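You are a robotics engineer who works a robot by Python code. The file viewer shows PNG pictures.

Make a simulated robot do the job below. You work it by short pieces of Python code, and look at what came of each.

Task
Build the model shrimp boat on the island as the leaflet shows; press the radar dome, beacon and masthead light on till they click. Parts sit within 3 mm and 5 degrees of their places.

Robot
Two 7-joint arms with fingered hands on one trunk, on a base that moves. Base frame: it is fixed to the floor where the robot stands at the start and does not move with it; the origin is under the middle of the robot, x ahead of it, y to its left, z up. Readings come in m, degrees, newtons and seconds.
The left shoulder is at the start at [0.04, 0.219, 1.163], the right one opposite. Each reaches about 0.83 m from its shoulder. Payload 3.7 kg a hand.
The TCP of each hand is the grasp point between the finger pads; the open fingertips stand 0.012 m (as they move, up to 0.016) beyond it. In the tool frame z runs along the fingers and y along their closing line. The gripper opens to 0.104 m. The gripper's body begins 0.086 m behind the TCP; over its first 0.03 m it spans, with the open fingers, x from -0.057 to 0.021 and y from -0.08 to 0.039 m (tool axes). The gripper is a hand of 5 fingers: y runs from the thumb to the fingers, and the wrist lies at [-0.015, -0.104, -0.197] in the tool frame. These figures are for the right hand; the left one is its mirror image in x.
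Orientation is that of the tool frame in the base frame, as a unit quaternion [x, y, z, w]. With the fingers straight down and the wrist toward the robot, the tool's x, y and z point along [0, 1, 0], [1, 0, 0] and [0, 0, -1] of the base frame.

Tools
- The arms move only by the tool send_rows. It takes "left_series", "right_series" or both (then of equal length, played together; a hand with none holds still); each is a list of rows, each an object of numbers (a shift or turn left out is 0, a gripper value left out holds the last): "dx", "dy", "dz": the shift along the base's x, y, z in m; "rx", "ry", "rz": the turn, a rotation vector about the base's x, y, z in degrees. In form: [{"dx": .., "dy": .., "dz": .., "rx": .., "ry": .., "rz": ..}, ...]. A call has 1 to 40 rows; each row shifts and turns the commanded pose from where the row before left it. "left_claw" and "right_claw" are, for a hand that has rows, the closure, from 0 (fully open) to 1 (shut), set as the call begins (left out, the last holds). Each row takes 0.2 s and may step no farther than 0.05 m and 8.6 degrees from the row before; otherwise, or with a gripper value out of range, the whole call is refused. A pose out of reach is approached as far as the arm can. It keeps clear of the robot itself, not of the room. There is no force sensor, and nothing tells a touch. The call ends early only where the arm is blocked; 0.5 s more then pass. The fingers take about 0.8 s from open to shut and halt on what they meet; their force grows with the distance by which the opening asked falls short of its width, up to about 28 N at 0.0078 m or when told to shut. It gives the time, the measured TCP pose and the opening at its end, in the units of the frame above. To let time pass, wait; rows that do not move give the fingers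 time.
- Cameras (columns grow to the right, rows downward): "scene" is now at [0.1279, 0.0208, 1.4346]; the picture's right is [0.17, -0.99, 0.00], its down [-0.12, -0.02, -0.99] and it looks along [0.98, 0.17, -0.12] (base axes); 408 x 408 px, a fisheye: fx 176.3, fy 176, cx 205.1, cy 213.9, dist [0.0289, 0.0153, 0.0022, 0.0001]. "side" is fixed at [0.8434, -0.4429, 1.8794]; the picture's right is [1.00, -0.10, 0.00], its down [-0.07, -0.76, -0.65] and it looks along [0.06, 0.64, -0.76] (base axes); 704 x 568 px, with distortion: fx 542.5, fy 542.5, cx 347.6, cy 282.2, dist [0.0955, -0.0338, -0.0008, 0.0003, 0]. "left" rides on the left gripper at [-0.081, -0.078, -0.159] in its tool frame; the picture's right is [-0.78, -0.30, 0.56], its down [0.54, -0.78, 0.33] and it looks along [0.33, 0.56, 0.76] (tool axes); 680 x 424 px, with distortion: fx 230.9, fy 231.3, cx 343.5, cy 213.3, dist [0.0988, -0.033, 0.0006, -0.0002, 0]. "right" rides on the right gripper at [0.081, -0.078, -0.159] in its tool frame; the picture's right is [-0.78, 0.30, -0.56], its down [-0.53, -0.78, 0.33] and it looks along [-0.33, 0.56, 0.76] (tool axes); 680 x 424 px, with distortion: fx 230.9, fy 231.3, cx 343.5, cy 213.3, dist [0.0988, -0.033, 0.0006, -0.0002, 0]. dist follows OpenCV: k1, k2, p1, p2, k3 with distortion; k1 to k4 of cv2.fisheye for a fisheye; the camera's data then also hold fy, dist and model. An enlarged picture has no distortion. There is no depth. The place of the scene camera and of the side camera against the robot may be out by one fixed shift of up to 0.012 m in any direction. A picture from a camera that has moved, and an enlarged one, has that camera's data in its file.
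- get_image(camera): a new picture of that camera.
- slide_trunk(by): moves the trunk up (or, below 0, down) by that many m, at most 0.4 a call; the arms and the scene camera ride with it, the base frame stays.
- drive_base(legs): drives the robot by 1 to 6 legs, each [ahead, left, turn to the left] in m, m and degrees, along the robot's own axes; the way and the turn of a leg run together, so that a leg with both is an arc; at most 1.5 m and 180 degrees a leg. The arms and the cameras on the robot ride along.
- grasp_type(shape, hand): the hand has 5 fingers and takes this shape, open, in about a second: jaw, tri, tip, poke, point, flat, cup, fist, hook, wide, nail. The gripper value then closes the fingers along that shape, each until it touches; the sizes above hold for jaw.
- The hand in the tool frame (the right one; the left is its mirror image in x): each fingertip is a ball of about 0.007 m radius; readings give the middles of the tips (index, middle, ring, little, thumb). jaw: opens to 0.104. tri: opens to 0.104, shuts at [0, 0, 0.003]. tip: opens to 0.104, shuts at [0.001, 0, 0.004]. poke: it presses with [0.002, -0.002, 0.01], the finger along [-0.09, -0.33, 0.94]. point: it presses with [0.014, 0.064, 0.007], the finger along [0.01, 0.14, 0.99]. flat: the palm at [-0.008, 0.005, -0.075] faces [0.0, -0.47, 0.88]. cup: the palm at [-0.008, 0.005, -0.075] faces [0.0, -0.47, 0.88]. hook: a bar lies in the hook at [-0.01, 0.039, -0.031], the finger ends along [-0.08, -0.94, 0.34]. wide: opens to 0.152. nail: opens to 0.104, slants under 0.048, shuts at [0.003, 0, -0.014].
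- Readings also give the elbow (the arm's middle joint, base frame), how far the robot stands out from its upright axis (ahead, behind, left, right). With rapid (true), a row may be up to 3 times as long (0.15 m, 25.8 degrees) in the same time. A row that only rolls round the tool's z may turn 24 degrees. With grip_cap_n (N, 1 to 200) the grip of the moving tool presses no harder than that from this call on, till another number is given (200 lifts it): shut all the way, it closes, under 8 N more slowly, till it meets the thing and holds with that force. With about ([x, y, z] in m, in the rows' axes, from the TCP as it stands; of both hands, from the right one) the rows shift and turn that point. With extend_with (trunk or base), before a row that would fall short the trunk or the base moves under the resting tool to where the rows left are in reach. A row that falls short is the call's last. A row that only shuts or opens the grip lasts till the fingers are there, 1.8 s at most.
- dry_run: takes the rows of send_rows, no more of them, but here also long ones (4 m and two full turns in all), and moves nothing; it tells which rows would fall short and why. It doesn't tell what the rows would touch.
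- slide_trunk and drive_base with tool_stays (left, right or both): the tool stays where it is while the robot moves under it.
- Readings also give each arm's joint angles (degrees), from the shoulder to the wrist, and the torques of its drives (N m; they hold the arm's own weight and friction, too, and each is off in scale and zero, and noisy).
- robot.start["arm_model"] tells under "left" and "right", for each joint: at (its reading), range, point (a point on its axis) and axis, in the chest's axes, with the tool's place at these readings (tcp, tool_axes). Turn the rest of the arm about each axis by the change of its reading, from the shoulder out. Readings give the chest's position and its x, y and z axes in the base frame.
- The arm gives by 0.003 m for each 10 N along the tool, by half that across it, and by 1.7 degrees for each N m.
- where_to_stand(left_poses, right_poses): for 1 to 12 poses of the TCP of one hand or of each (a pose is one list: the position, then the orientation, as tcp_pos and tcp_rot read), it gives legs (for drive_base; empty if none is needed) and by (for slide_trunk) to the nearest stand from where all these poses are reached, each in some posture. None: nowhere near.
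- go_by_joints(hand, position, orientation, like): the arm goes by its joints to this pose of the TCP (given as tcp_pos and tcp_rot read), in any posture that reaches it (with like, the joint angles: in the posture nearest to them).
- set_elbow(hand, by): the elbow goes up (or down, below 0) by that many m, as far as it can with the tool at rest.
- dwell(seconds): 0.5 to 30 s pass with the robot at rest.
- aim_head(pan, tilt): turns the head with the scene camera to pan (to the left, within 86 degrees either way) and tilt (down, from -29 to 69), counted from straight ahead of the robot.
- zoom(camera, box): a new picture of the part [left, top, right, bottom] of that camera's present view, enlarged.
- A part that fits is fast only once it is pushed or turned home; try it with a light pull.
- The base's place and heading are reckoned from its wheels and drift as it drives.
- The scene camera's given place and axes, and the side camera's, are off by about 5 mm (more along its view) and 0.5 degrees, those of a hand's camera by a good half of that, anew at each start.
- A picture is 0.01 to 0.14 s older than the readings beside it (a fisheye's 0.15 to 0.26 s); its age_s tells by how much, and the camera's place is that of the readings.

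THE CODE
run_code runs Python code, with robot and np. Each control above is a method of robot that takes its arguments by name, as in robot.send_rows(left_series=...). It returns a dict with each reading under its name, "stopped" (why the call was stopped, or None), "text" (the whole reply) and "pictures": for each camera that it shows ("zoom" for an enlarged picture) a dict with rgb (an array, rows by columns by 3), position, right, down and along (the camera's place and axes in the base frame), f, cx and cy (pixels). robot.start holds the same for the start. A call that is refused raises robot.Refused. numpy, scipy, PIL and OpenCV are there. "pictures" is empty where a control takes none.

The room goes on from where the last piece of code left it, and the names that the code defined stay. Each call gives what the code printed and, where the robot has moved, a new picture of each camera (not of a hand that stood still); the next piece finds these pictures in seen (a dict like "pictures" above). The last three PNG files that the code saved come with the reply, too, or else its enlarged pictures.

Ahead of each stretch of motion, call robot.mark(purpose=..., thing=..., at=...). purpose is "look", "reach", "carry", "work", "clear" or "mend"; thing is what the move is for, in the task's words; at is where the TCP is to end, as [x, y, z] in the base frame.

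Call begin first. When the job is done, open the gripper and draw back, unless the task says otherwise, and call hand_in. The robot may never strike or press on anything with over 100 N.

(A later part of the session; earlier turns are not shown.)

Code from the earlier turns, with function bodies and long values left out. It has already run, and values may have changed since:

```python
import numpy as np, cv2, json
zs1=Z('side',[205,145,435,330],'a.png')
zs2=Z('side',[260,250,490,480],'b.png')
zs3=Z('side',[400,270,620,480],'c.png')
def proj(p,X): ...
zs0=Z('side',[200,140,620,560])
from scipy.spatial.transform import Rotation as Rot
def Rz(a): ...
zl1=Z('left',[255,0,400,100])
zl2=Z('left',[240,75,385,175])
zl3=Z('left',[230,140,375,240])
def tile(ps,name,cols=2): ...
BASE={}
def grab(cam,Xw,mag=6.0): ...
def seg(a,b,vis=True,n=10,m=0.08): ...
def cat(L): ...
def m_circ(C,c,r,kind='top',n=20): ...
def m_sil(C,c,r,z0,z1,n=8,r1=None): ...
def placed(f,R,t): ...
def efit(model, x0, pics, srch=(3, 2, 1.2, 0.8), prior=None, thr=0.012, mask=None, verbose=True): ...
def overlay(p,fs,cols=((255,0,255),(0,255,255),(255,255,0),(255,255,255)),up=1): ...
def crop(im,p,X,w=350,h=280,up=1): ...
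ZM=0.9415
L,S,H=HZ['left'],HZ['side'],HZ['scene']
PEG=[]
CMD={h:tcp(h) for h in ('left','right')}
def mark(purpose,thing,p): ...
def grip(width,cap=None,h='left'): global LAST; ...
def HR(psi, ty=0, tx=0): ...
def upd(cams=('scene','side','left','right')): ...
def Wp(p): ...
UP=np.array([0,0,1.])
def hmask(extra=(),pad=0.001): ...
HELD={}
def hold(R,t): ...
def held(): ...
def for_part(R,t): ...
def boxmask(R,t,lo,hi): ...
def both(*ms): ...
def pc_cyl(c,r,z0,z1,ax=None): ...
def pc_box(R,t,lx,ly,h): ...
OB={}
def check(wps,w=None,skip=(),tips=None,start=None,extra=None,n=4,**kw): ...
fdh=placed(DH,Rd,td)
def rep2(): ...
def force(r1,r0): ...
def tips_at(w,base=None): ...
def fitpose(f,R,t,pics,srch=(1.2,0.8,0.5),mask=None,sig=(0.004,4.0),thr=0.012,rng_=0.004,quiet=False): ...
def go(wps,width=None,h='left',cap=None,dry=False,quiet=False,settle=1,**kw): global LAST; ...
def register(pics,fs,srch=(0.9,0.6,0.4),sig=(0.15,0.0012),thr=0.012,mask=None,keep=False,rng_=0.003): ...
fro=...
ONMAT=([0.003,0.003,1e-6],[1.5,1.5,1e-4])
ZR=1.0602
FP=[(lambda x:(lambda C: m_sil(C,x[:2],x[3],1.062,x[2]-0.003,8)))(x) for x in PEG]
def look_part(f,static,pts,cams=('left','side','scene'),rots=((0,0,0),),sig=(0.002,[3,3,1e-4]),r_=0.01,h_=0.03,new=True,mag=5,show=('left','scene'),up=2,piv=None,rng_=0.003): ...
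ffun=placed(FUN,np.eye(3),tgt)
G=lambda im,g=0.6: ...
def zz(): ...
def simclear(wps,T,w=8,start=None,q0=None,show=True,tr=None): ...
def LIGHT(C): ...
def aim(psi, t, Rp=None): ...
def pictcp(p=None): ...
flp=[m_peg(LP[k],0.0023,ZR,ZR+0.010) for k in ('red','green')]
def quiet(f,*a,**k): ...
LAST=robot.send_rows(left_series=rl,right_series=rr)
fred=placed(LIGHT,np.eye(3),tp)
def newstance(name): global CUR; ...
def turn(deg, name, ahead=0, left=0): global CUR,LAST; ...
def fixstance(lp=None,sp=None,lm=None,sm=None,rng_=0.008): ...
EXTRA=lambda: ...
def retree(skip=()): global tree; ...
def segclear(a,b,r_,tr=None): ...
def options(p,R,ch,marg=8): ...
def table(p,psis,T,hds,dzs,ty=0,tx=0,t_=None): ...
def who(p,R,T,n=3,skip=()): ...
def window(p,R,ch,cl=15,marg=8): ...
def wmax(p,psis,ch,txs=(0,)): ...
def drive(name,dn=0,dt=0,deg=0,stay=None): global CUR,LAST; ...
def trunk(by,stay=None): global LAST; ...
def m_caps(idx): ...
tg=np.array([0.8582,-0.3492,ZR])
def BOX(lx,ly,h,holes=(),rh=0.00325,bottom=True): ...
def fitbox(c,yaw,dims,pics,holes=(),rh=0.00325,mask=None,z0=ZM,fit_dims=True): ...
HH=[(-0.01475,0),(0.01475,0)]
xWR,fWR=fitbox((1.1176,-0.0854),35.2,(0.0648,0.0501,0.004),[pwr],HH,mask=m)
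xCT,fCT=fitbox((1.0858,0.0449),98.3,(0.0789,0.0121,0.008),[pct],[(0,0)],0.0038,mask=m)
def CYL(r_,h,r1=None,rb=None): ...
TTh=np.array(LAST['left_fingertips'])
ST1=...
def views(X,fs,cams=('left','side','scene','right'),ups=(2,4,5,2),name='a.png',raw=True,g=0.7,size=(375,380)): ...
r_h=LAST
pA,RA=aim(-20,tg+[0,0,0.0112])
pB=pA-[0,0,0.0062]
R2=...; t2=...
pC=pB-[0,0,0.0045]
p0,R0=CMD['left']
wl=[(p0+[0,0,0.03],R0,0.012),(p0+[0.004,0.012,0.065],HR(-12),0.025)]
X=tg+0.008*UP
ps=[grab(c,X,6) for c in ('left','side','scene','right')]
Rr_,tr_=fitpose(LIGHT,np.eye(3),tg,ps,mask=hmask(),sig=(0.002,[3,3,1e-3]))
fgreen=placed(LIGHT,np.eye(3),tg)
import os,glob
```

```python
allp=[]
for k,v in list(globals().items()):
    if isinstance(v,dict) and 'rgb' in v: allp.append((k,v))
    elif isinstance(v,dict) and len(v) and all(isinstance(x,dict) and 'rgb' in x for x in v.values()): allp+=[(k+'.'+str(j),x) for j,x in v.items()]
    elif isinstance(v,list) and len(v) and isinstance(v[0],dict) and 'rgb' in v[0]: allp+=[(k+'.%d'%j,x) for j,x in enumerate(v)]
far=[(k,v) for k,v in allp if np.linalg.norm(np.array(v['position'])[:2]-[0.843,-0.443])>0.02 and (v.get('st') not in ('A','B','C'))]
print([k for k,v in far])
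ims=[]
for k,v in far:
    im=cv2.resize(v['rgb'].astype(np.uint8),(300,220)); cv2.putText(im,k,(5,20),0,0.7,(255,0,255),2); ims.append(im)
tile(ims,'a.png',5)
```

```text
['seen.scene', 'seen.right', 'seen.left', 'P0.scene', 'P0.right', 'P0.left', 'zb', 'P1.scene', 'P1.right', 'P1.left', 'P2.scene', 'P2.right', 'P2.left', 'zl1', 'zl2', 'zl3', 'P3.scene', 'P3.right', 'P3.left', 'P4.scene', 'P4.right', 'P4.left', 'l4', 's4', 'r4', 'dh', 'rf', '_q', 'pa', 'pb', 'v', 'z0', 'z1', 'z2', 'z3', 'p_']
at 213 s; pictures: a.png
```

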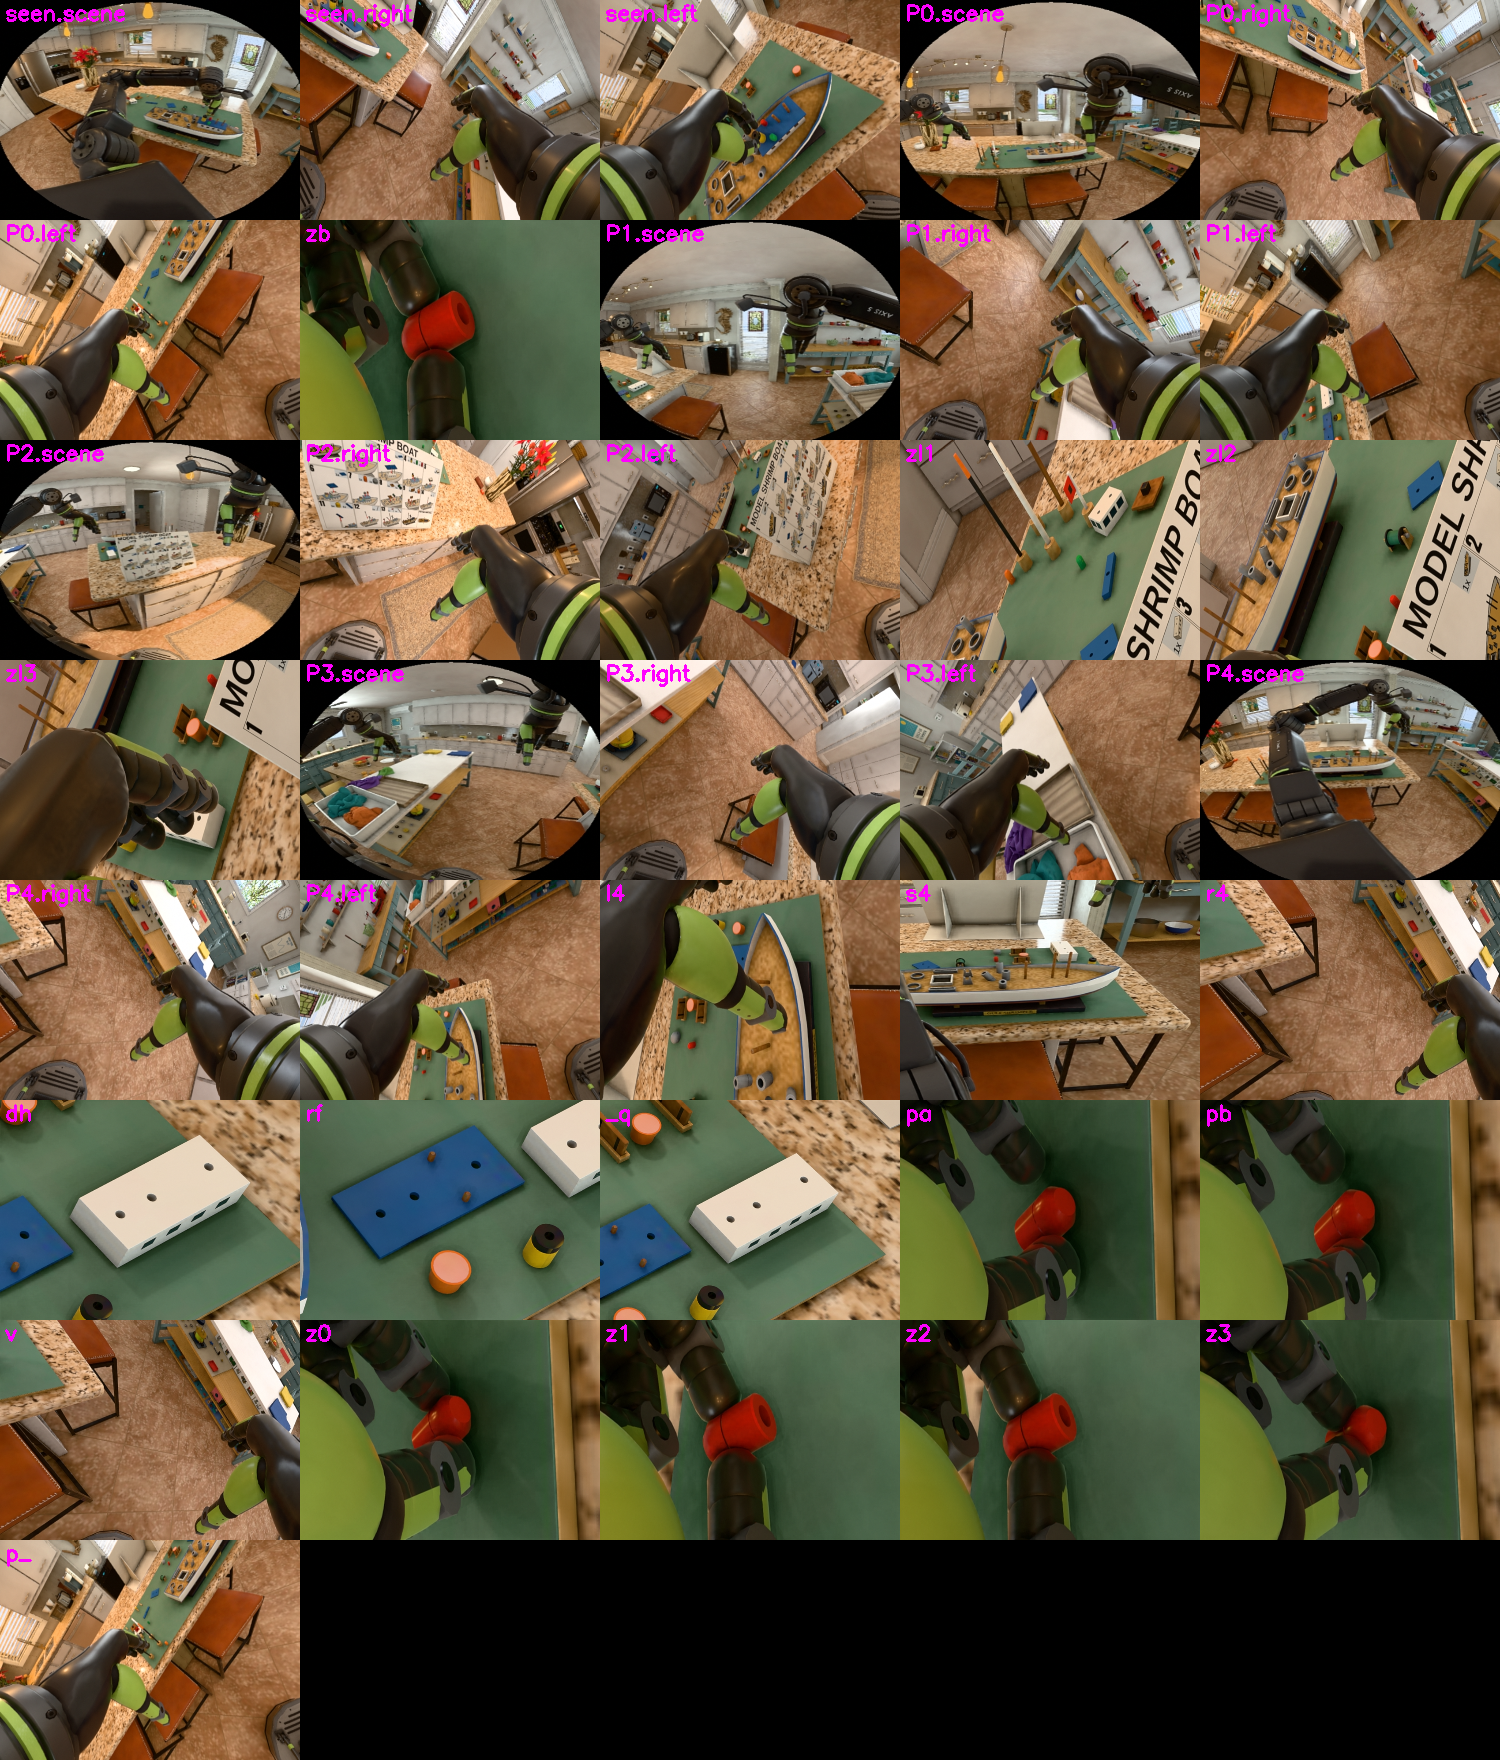

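```python
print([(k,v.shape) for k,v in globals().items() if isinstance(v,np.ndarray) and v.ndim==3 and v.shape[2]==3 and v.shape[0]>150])
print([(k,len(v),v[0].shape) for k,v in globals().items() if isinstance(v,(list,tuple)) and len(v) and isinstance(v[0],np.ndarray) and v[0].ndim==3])
print(glob.glob('**/*.png',recursive=True)[:30],glob.glob('/tmp/*.png')[:30],glob.glob('*.npy'),glob.glob('*.pkl'))
pwh=grab('side',np.array([1.04,0.1715,ZM+0.01]),6); xWH,fWH=fitbox((1.0402,0.1715),58,(0.0554,0.0437,0.022),[pwh,grab('scene',np.array([1.04,0.1715,ZM+0.01]),6)][:1],HH,mask=hmask())
tile([crop(overlay(pwh,[fWH],up=3),pwh,np.array([1.04,0.1715,ZM+0.01]),700,560,3)],'a.png',1)
```

```text
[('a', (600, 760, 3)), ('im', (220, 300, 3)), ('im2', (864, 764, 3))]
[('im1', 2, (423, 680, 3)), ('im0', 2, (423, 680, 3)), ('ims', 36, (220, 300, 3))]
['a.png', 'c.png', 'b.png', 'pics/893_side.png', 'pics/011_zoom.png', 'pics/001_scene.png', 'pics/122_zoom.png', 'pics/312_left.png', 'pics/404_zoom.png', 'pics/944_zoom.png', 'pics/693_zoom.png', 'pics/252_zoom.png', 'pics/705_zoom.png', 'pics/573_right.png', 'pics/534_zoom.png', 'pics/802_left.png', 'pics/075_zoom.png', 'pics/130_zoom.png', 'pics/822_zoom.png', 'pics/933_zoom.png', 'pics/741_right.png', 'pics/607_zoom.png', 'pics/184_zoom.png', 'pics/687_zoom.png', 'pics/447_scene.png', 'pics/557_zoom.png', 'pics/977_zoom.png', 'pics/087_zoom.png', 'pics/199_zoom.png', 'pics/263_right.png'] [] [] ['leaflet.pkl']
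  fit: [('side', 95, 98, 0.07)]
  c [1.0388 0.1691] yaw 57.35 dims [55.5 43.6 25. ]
at 213 s; pictures: a.png
```

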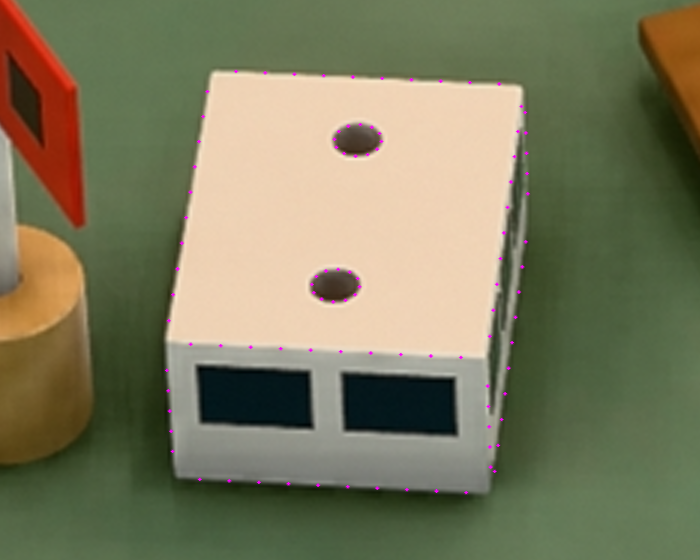

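```python
import pickle
LF=pickle.load(open('leaflet.pkl','rb')); print(type(LF), LF.keys() if isinstance(LF,dict) else len(LF))
def desc(v):
    if isinstance(v,dict): return {k:desc(x) for k,x in list(v.items())[:20]} if 'rgb' not in v else v['rgb'].shape
    if isinstance(v,(list,tuple)): return [desc(x) for x in v[:20]]
    return getattr(v,'shape',v)
print(desc(LF))
```

```text
<class 'dict'> dict_keys([('scene', 0, 0), ('right', 0, 0), ('scene', 0, 1), ('right', 0, 1), ('scene', 0, 2), ('right', 0, 2), ('scene', 0, 3), ('right', 0, 3), ('scene', 0, 4), ('right', 0, 4), ('scene', 1, 0), ('right', 1, 0), ('scene', 1, 1), ('right', 1, 1), ('scene', 1, 2), ('right', 1, 2), ('scene', 1, 3), ('right', 1, 3), ('scene', 1, 4), ('right', 1, 4), ('scene', 2, 0), ('right', 2, 0), ('scene', 2, 1), ('right', 2, 1), ('scene', 2, 2), ('right', 2, 2), ('scene', 2, 3), ('right', 2, 3), ('scene', 2, 4), ('right', 2, 4)])
{('scene', 0, 0): (625, 613, 3), ('right', 0, 0): (625, 613, 3), ('scene', 0, 1): (625, 613, 3), ('right', 0, 1): (625, 613, 3), ('scene', 0, 2): (625, 613, 3), ('right', 0, 2): (625, 613, 3), ('scene', 0, 3): (625, 613, 3), ('right', 0, 3): (625, 613, 3), ('scene', 0, 4): (625, 613, 3), ('right', 0, 4): (625, 613, 3), ('scene', 1, 0): (625, 613, 3), ('right', 1, 0): (625, 613, 3), ('scene', 1, 1): (625, 613, 3), ('right', 1, 1): (625, 613, 3), ('scene', 1, 2): (625, 613, 3), ('right', 1, 2): (625, 613, 3), ('scene', 1, 3): (625, 613, 3), ('right', 1, 3): (625, 613, 3), ('scene', 1, 4): (625, 613, 3), ('right', 1, 4): (625, 613, 3)}
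at 213 s; pictures: none, as the robot has not moved
```

```python
R_=lambda k,s=500: cv2.resize(LF[k].astype(np.uint8),(s,s),interpolation=cv2.INTER_AREA)
tile([R_(('right',0,4)),R_(('right',1,0)),R_(('right',1,1)),R_(('right',1,2)),R_(('right',1,3)),R_(('right',1,4))],'a.png',3)
tile([R_(('right',2,j)) for j in range(5)]+[R_(('scene',0,4))],'b.png',3)
```

```text
at 213 s; pictures: a.png, b.png
```

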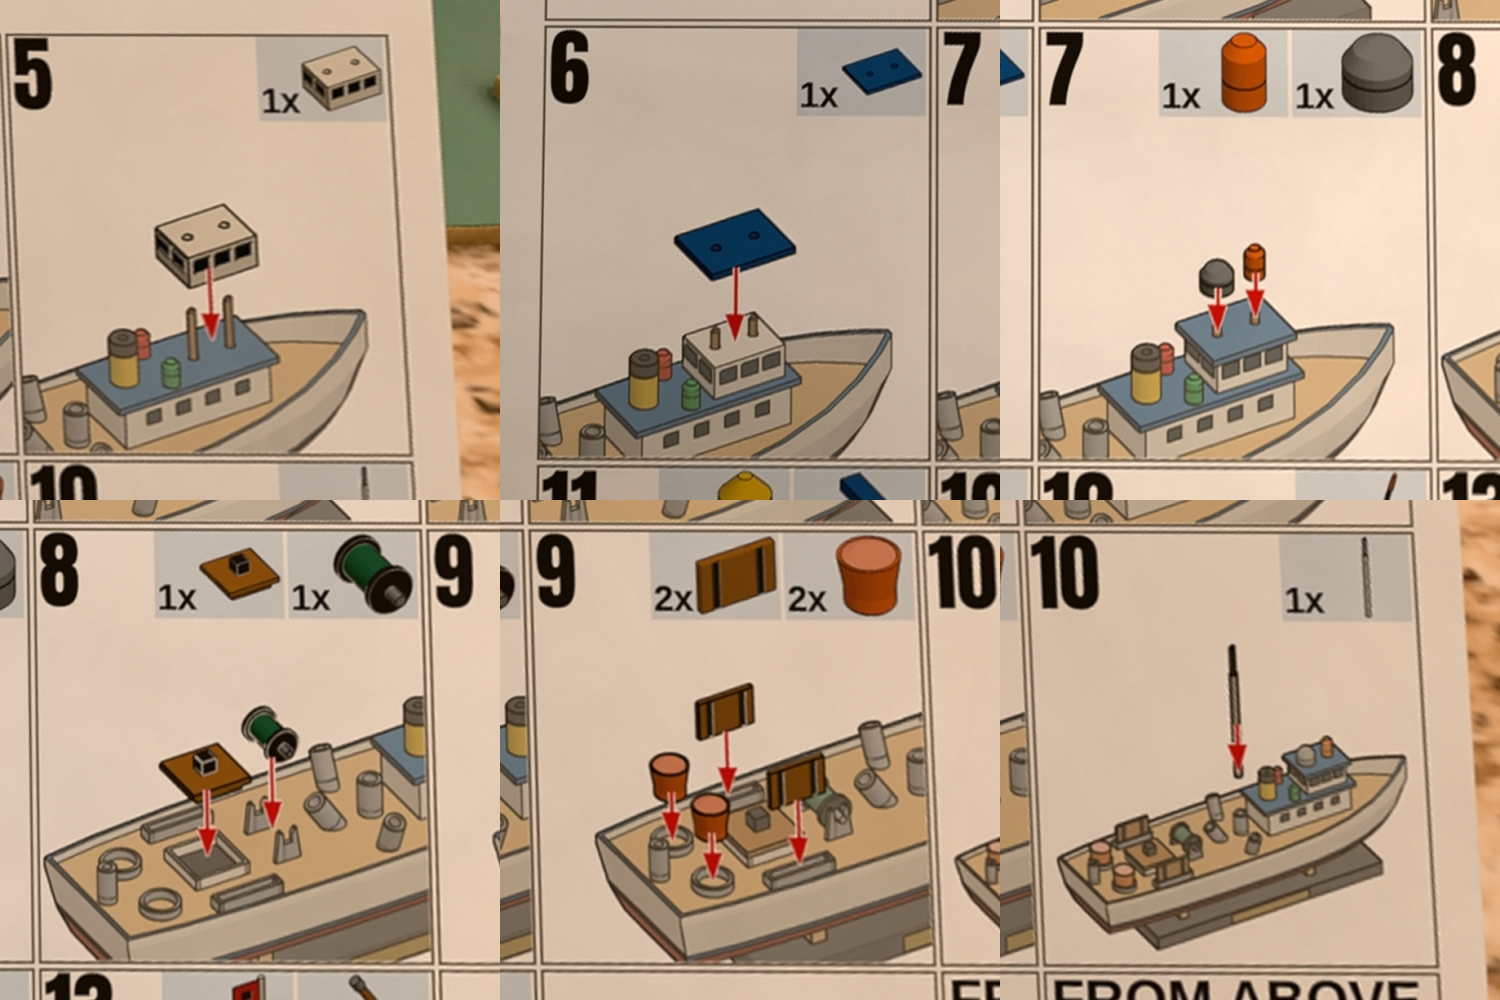

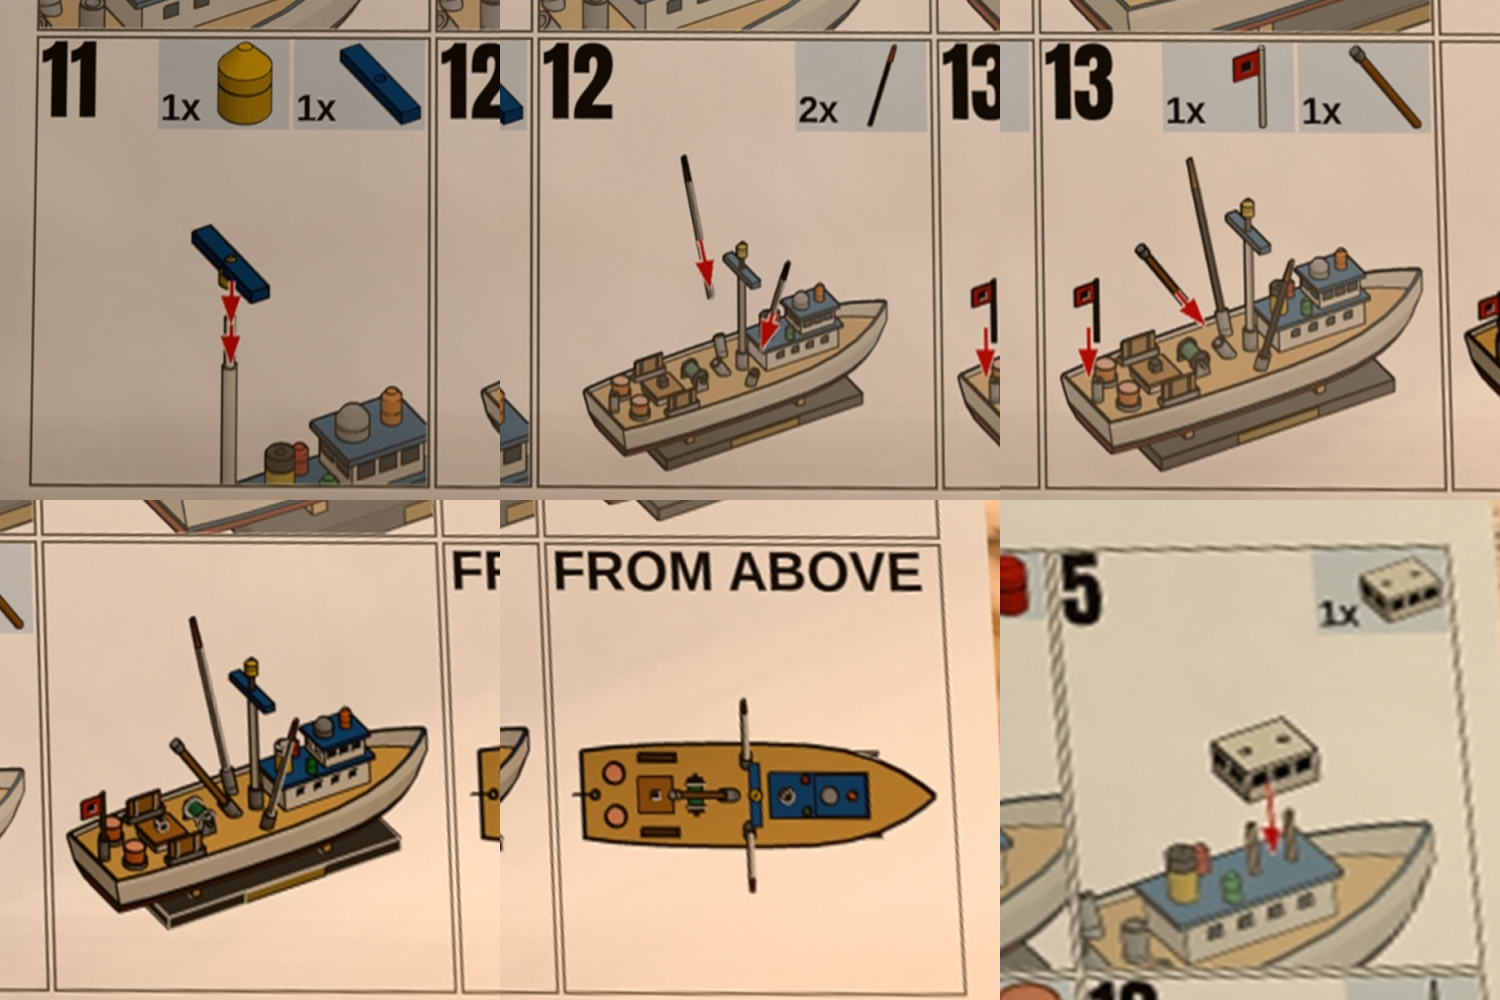

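```python
XF=np.array([0.9916,0.175,ZM+0.05]); pf1=grab('side',XF,6); pf2=grab('scene',XF,6)
def grid(p,X,w,h,up,step=10,fs=()):
    u=(proj(Wp(p),X)); x0=int(np.clip(u[0]-w/2,0,p['rgb'].shape[1]-w)); y0=int(np.clip(u[1]-h/2,0,p['rgb'].shape[0]-h))
    im=np.ascontiguousarray(G(overlay(p,list(fs),up=up),0.8).astype(np.uint8)[y0*up:(y0+h)*up,x0*up:(x0+w)*up])
    for x in range((x0//step+1)*step,x0+w,step): xx=int((x-x0+.5)*up); cv2.line(im,(xx,0),(xx,6),(0,255,255),1); (x%(2*step)==0) and cv2.putText(im,str(x),(xx-14,18),0,0.4,(0,255,255),1)
    for y in range((y0//step+1)*step,y0+h,step): yy=int((y-y0+.5)*up); cv2.line(im,(0,yy),(6,yy),(0,255,255),1); (y%(2*step)==0) and cv2.putText(im,str(y),(8,yy+4),0,0.4,(0,255,255),1)
    return im
def FLAG(C,h=0.081,z0=0.054,z1=0.078,L=0.03):
    return cat([m_sil(C,(0,0),0.0025,0.024,h,10),m_circ(C,(0,0,h),0.0025,'top',8),seg((0.003,0,z1),(L,0,z1)),seg((0.003,0,z0),(L,0,z0)),seg((L,0,z0),(L,0,z1))])
Mf=lambda x: placed(lambda C:FLAG(C,x[5],x[6],x[7],x[8]),Rot.from_rotvec([x[3],x[4],0]).as_matrix()@Rz(np.degrees(x[2])),np.array([x[0],x[1],ZM]))
xF=efit(Mf,[0.9916,0.1819,np.radians(-87),0,0,0.081,0.055,0.078,0.03],[pf1,pf2],srch=(3,2,1.2,0.8),prior=[0.001,0.001,0.2,0.03,0.03,0.003,0.005,0.005,0.005]); print(xF,np.degrees(xF[2:5]))
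tile([grid(pf1,XF,160,200,3,fs=[Mf(xF)]),grid(pf2,XF,96,120,5,fs=[Mf(xF)])],'a.png',2)
```

```text
fit: [('side', 43, 53, 0.15), ('scene', 42, 48, 0.31)]
[ 0.9914  0.1823 -1.5011  0.0326 -0.0008  0.0837  0.0548  0.0796  0.027 ] [-86.0059   1.867   -0.0473]
at 213 s; pictures: a.png
```

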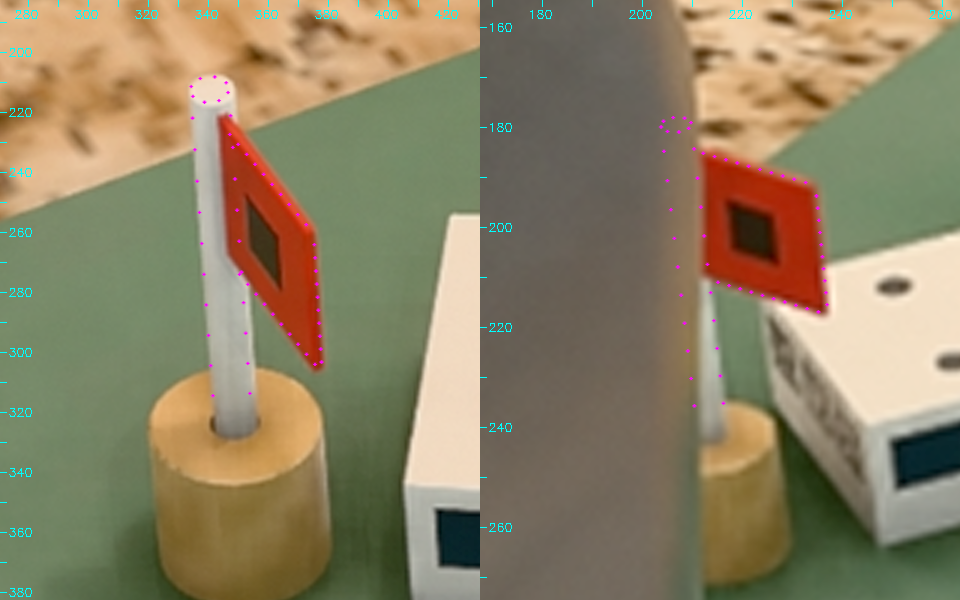

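```python
Rf=Rot.from_rotvec([xF[3],xF[4],0]).as_matrix()@Rz(np.degrees(xF[2])); tf=np.array([xF[0],xF[1],ZM])
OB['flagH_rod']=pc_cyl((0,0),0.0026,0.02,0.084)@Rf.T+tf; OB['flagcloth']=pc_box(Rf,tf+Rf@[0.015,0,0.055],0.026,0.002,0.025)
yawW=np.degrees(xWH[2]); cW=np.array([xWH[0],xWH[1],ZM]); OB['wh']=pc_box(Rz(yawW),cW,0.0555,0.0436,0.025)
OB['ct']=pc_box(Rz(np.degrees(xCT[2])),np.r_[xCT[:2],ZM],0.0785,0.0137,0.0085)
retree(['wh'])
Tw=tips_at(0.068,TTh); Tw[4,1]-=0.001
tW=np.array([(PEG[1][0]+PEG[2][0])/2,(PEG[1][1]+PEG[2][1])/2,ZR]); yawP=np.degrees(np.arctan2(PEG[2][1]-PEG[1][1],PEG[2][0]-PEG[1][0])); print(tW,yawP,np.hypot(*(PEG[2][:2]-PEG[1][:2])))
for ty in (0,6,10,14):
    R=HR(yawW,ty); p=cW+[0,0,0.0175]-R@[0,0,0.0033]; R_p=HR(yawP,ty); pp=tW+[0,0,0.0185]-R_p@[0,0,0.0033]
    print(ty,'pick',who(p,R,Tw,3,skip=['wh']),'place',who(pp,R_p,tips_at(0.062,TTh),3,skip=['roof','dh']))
Rg=HR(yawW,8); pg=cW+[0,0,0.0175]-Rg@[0,0,0.0033]
wps=[(np.array([0.93,-0.15,1.135]),HR(15,3)),(np.array([1.025,0.10,1.09]),HR(50,7)),(pg+[0.002,-0.003,0.07],Rg),(pg+[0,0,0.024],Rg,0.02)]
simclear(wps+[(pg,Rg,0.008)],Tw); print(quiet(go,wps+[(pg,Rg,0.008)],dry=True))
```

```text
[ 0.8772 -0.3942  1.0602] -90.35179819053619 0.029537482516805623
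0 pick [(3, 'flagH_rod', 9), (5, 'flagcloth', 9), (24, 'hatch', 1)] place [(6, 'green', 11), (8, 'red', 11), (12, 'peg2', 11)]
6 pick [(9, 'flagH_rod', 9), (12, 'flagcloth', 9), (23, 'hatch', 1)] place [(6, 'green', 11), (8, 'red', 11), (12, 'peg2', 11)]
10 pick [(14, 'flagH_rod', 9), (16, 'flagcloth', 9), (23, 'hatch', 1)] place [(6, 'green', 11), (8, 'red', 11), (12, 'peg2', 11)]
14 pick [(19, 'flagH_rod', 9), (20, 'flagcloth', 9), (22, 'hatch', 1)] place [(6, 'green', 11), (8, 'red', 11), (12, 'peg2', 11)]
22 rows (hand,caps,forearm,table,joint): [(36, 3, 176, 281, 18), (41, 1, 168, 280, 19), (63, 11, 159, 279, 20), (78, 11, 154, 279, 19), (80, 11, 152, 273, 17), (84, 11, 153, 268, 16), (85, 11, 153, 264, 16), (71, 11, 151, 262, 17), (71, 11, 145, 259, 18), (73, 11, 136, 253, 19), (90, 11, 127, 246, 21), (84, 8, 117, 240, 24), (75, 3, 107, 230, 27), (62, 3, 95, 211, 32), (38, 11, 83, 187, 36), (24, 11, 72, 165, 34), (22, 11, 59, 145, 33), (20, 8, 50, 130, 32), (16, 9, 45, 120, 31), (15, 9, 42, 112, 31), (12, 9, 40, 106, 30), (12, 9, 39, 105, 30)]
  end q [95, 79, -116, 43, 69, -62, 62] elbow [0.713 0.021 1.223] wrist [0.994 0.073 1.159]
True
at 213 s; pictures: scene, side
```

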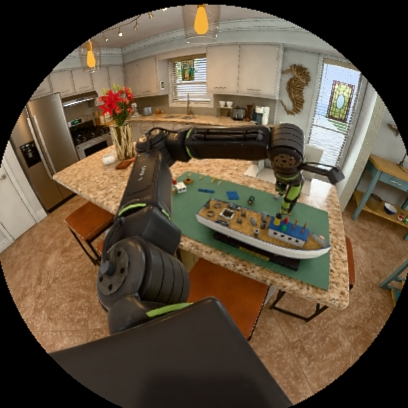

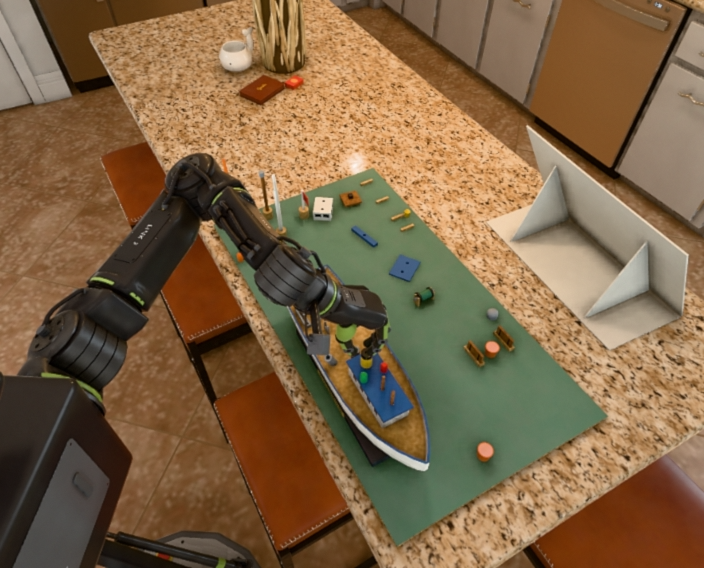

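```python
mark('reach','wheelhouse',pg)
go(wps,width=0.068,cap=8,settle=2); r_h=LAST; print(np.round(LAST['left_fingertips'],4).tolist())
upd(); m=hmask(); Xw=cW+0.015*UP
pls=[grab('left',Xw,3),grab('left',np.r_[xCT[:2],ZM],3),grab('left',np.r_[xWR[:2],ZM],3)]
register(pls,[fWH,fCT,fWR],mask=m,sig=(0.2,0.003),keep=True); pT,RT=pictcp(); off=pT-CMD['left'][0]; print('true-cmd',(1000*off).round(1),np.degrees(Rot.from_matrix(RT@CMD['left'][1].T).as_rotvec()).round(2))
tile([G(overlay(pls[0],[fWH]),0.8),G(grab('side',Xw,6),0.8)],'a.png',2)
```

```text
t 218.4 stopped None | tcp [1.0393 0.1666 0.987 ] err mm [ 0.1 -2.3  0.8] deg [0.08 0.09 0.16] | w 0.0669 | q [94, 79, -110, 39, 67, -64, 58] elbow [0.716 0.011 1.225] chest z 1.2193
[[-0.009, 0.0417, 0.0034], [0.0089, 0.0414, 0.0048], [0.0253, -0.0066, -0.0555], [0.0364, -0.0084, -0.0618], [0.0001, -0.042, 0.0029]]
  reg ('left', 59) inl 123/128 things seemed off by [-2.1 -1.2 -0. ] rot [-0.09 -0.02  0.18]
true-cmd [ 1.3 -0.1  1. ] [ 0.3   0.21 -0.03]
at 218 s; pictures: scene, left, side, a.png
```

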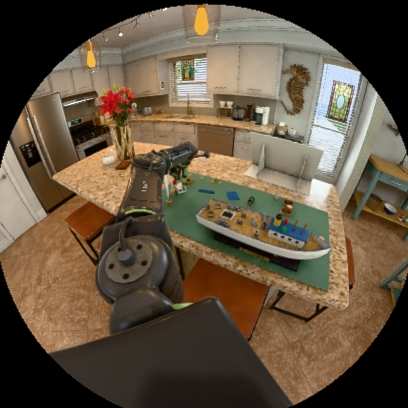

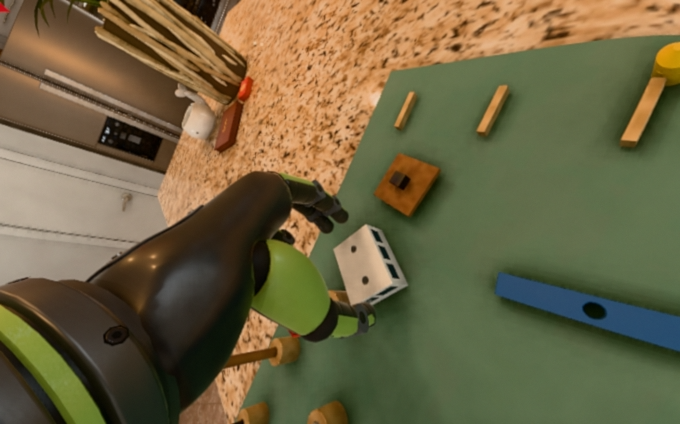

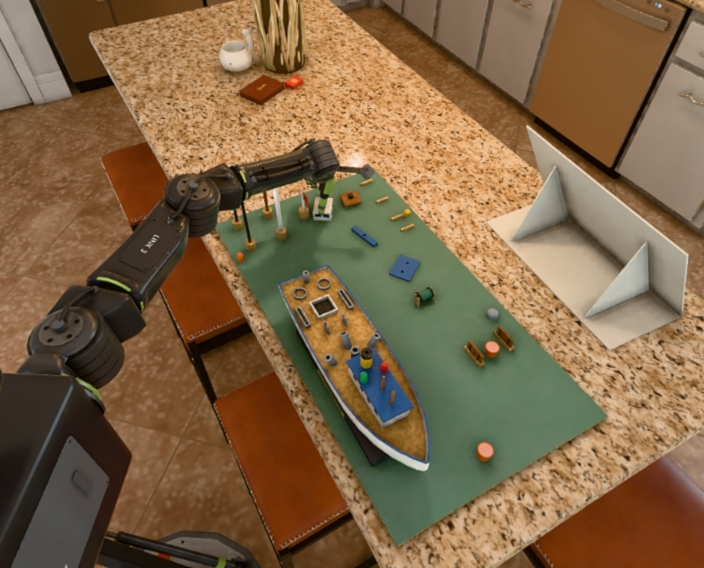

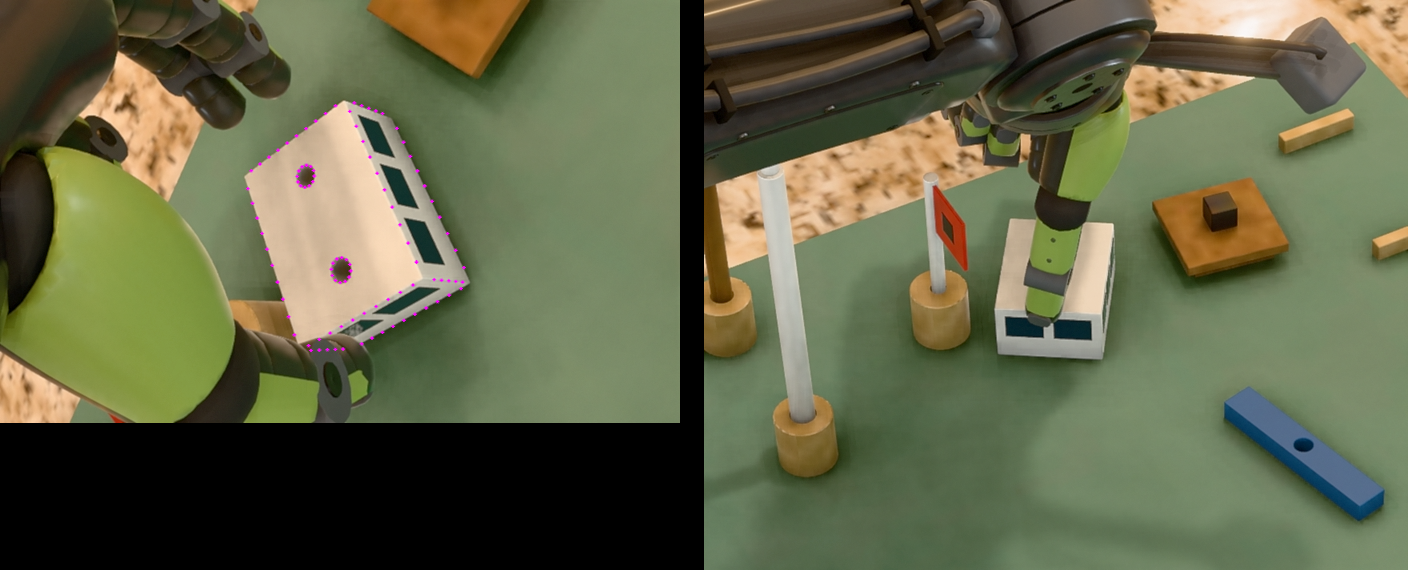

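```python
pg2=pg-off-Rg@[0,0.0005,0]
mark('reach','wheelhouse',pg2)
go([(pg2,Rg,0.008)],settle=0,quiet=True)
grip(0.0,cap=8)
WHM=BOX(0.0555,0.0436,0.025,HH)
upd(); m=hmask()
pls=[grab('left',Xw,3),grab('left',np.r_[xCT[:2],ZM],3),grab('left',np.r_[xWR[:2],ZM],3)]
psd=grab('side',Xw,6)
R2,t2=fitpose(WHM,Rz(yawW),cW,[psd],mask=m,sig=ONMAT); fW2=placed(WHM,R2,t2)
register(pls,[fW2,fCT,fWR],mask=m,sig=(0.2,0.003)); pT,RT=pictcp(); print('true-cmd',(1000*(pT-CMD['left'][0])).round(1))
R2,t2=fitpose(WHM,R2,t2,[psd,pls[0]],mask=m,sig=(0.001,3)); HELD['R']=RT.T@R2; HELD['t']=RT.T@(t2-pT); print(HELD['t'])
tile([G(overlay(pls[0],[placed(WHM,R2,t2)]),0.8),G(overlay(psd,[placed(WHM,R2,t2)]),0.8)],'a.png',2)
TTh=np.array(LAST['left_fingertips']); OB.pop('wh'); retree()
def boxcaps(lx,ly,h):
    W=lambda v:HELD['t']+HELD['R']@np.array(v); r_=0.004; C=[]
    for z in (r_,h-r_):
        c=[(sx*(lx/2-r_),sy*(ly/2-r_),z) for sx,sy in ((1,1),(1,-1),(-1,-1),(-1,1))]; C+=[(W(c[i]),W(c[(i+1)%4]),r_*1.3) for i in range(4)]+[(W(c[0]),W(c[2]),r_),(W(c[1]),W(c[3]),r_)]
    return C
pH,RH=for_part(Rz(yawP),np.r_[tW[:2],PEG[1][2]+0.006]); p0,R0=CMD['left']
wps=[(p0+[0.002,-0.003,0.045],R0,0.02),(np.array([1.04,0.10,1.07]),HR(42,8)),(np.array([0.97,-0.14,1.135]),HR(-25,8)),(np.array([0.89,-0.35,1.16]),HR(-80,8)),(pH+[0,0,0.02],RH),(pH,RH,0.012)]
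simclear(wps,TTh,w=8.4); check(wps,tips=TTh,extra=boxcaps(0.0555,0.0436,0.025),n=6,w=None); print(quiet(go,wps,dry=True,w=8.4))
```

```text
t 220.9 stopped None | tcp [1.0381 0.1674 0.9615] err mm [ 0.5 -1.1  0.3] deg [-0.02  0.14  0.16] | w 0.0524 | q [89, 78, -110, 38, 70, -60, 59] elbow [0.718 0.01  1.218] chest z 1.2193
tips [[-0.0087, 0.0326, 0.0044], [0.0091, 0.0333, 0.0042], [0.0252, -0.0069, -0.0568], [0.036, -0.0091, -0.0633], [0.0, -0.0339, 0.0025]]
  fit: [('side', 51, 54, 0.06)]
  pose [1.0383 0.1687 0.9415] moved [-0.5 -0.4  0. ] [0.68 0.17 0.  ] | yaw 57.35 up [ 0.17 -0.68]
  reg ('left', 60) inl 103/107 things seemed off by [-1.2 -0.5 -0.5] rot [-0.16 -0.03  0.23]
true-cmd [1.5 0.  1.5]
  fit: [('side', 51, 54, 0.07), ('left', 67, 68, 0.07)]
  pose [1.0382 0.1686 0.9413] moved [-0.1 -0.1 -0.2] [-0.67  0.18  0.18] | yaw 57.53 up [ 0.36 -0.01]
[-0.0023 -0.0005  0.0213]
24 rows (hand,caps,forearm,table,joint): [(11, 9, 43, 109, 36), (17, 9, 50, 123, 37), (24, 11, 63, 145, 38), (34, 11, 81, 169, 40), (61, 3, 95, 196, 39), (79, 3, 105, 215, 37), (101, 3, 113, 224, 36), (104, 11, 121, 232, 36), (87, 11, 129, 240, 36), (77, 11, 137, 249, 36), (75, 11, 145, 257, 37), (80, 11, 151, 265, 37), (86, 11, 155, 267, 38), (92, 11, 159, 268, 39), (93, 11, 160, 270, 39), (89, 1, 161, 272, 37), (74, 1, 160, 276, 37), (56, 1, 161, 280, 37), (55, 1, 164, 285, 37), (44, 1, 171, 289, 38), (37, 1, 180, 290, 39), (30, 1, 183, 282, 40), (23, 1, 181, 273, 39), (20, 1, 180, 270, 39)]
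  end q [109, 69, -95, 104, 108, -63, -26] elbow [ 0.74  -0.029  1.271] wrist [ 0.865 -0.289  1.325]
  clearances mm (pose/70,capsule): [('peg3', 7, 69, 18), ('peg2', 7, 69, 20), ('flagH', 11, 0, 21), ('flagH_rod', 11, 0, 9), ('flagcloth', 11, 3, 26), ('hatch', 27, 1, 18)]
True
at 221 s; pictures: scene, left, side, a.png
```

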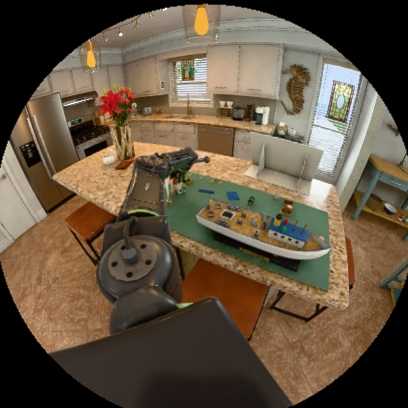

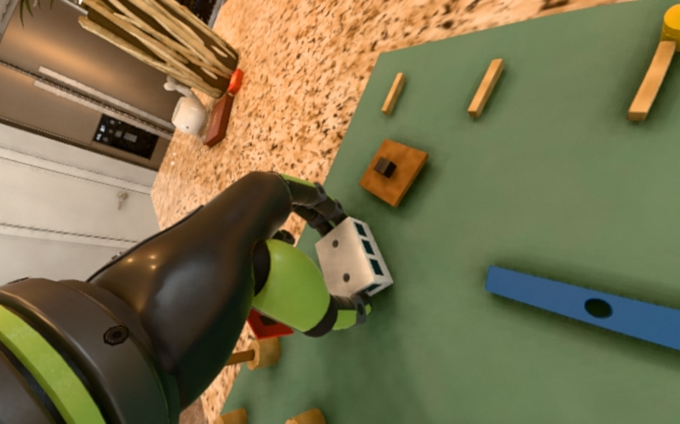

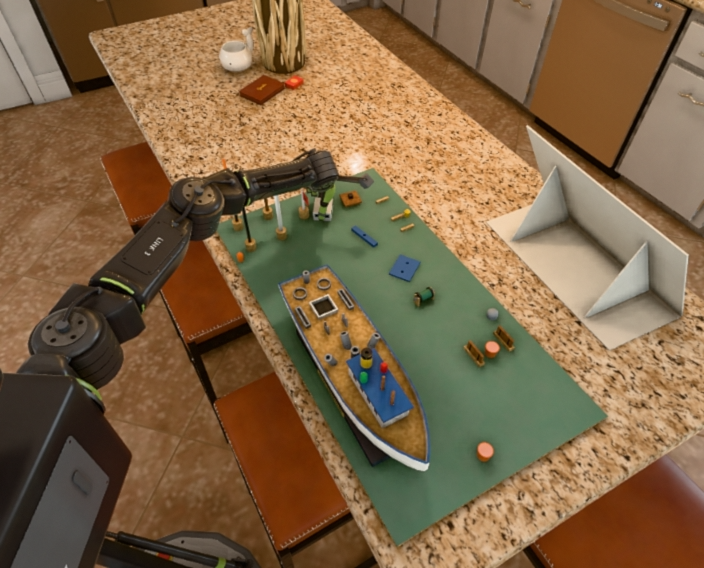

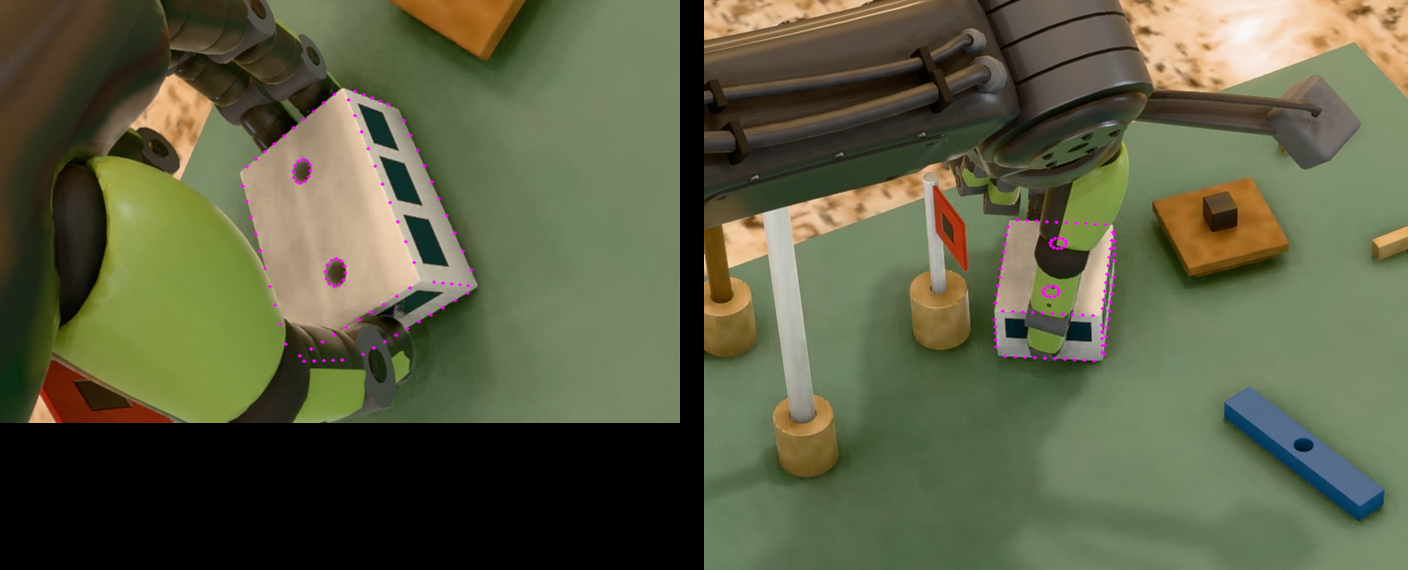

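```python
mark('carry','wheelhouse',pH-[0,0,0.046])
go(wps,w=8.4,settle=3); r_h=LAST; print(np.round(LAST['left_fingertips'],4).tolist())
def look_box(f,dims,static,pts,cams=('left','side','scene','right'),sig=(0.002,3),rng_=0.003,mag=3.5,show=True,ups=(1,2,2,1),extra=()):
    upd(); R1,t1=held(); m=hmask(); lx,ly,h=dims; mb=both(m,boxmask(R1,t1,(-lx/2-0.003,-ly/2-0.003,-0.003),(lx/2+0.003,ly/2+0.003,h+0.003))); X=t1+R1@[0,0,h/2]; ps=[]
    for c in cams:
        b=BASE[c]; uv=proj(Wp(b),X); hh,ww=b['rgb'].shape[:2]; d=(X-Wp(b)['position']); d/=np.linalg.norm(d)
        if not (0<uv[0]<ww and 0<uv[1]<hh) or d@Wp(b)['along']<0.45: continue
        p=grab(c,X,mag if c=='left' else (4 if c=='right' else 6)); ps.append(p)
        if c!='side': register([p]+[grab(c,np.array(P),3 if c=='left' else (4 if c=='right' else 6)) for P in pts],static,mask=mb)
    R2,t2=fitpose(f,R1,t1,ps,mask=m,sig=sig,rng_=rng_)
    U=dict(zip(('left','side','scene','right'),ups))
    if show: tile([G(crop(overlay(p,[placed(f,R2,t2),lambda C:cat([g(C) for g in list(static)+list(extra)])],up=U[p['cam']]),p,X,680,420,U[p['cam']]),0.85) for p in ps],'a.png',2)
    return R2,t2
ST2=[FP[1],FP[2],fro,fdh,fred,fgreen,ffun]
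R2,t2=look_box(WHM,(0.0555,0.0436,0.025),ST2,[(0.877,-0.39,1.06),(0.877,-0.33,1.07)])
def holes(R,t,z=0):
    for k,(x,y) in zip((1,2),HH): P=t+R@[x,y,z]; print('  hole',k,(1000*(P-PEG[k])).round(1))
holes(R2,t2); rep2()
```

```text
t 227.3 stopped None | tcp [ 0.8772 -0.3964  1.1276] err mm [ 0.7 -1.8 -0.5] deg [-0.13 -0.03  0.16] | w 0.0503 | q [112, 68, -99, 105, 108, -61, -25] elbow [ 0.744 -0.031  1.274] chest z 1.2177
[[-0.0103, 0.0332, 0.004], [0.0091, 0.0333, 0.0042], [0.0249, -0.0041, -0.0652], [0.0372, -0.0056, -0.0694], [0.0, -0.0339, 0.0025]]
  reg ('left', 61) inl 425/577 things seemed off by [-0.2 -0.4  2.3] rot [0.03 0.06 0.06]
  reg ('scene', 61) inl 977/1191 things seemed off by [-0.5 -0.3  0.9] rot [ 0.16  0.05 -0.02]
  reg ('right', 61) inl 881/1181 things seemed off by [-0.  -0.2  0.1] rot [ 0.11  0.09 -0.07]
  fit: [('left', 34, 55, 0.26), ('side', 35, 35, 0.06), ('scene', 83, 84, 0.21), ('right', 67, 75, 0.13)]
  pose [ 0.8768 -0.3963  1.1069] moved [-0.4 -2.1  0.2] [-0.84 -0.43 -1.  ] | yaw -91.35 up [-0.42  0.84]
Traceback (most recent call last):
  File "code173", line 19, in <module>
    holes(R2,t2); rep2()
    ~~~~~^^^^^^^
  File "code173", line 18, in holes
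    for k,(x,y) in zip((1,2),HH): P=t+R@[x,y,z]; print('  hole',k,(1000*(P-PEG[k])).round(1))
                                                                         ~^~~~~~~
ValueError: operands could not be broadcast together with shapes (3,) (5,)
at 227 s; pictures: scene, left, side, a.png
```

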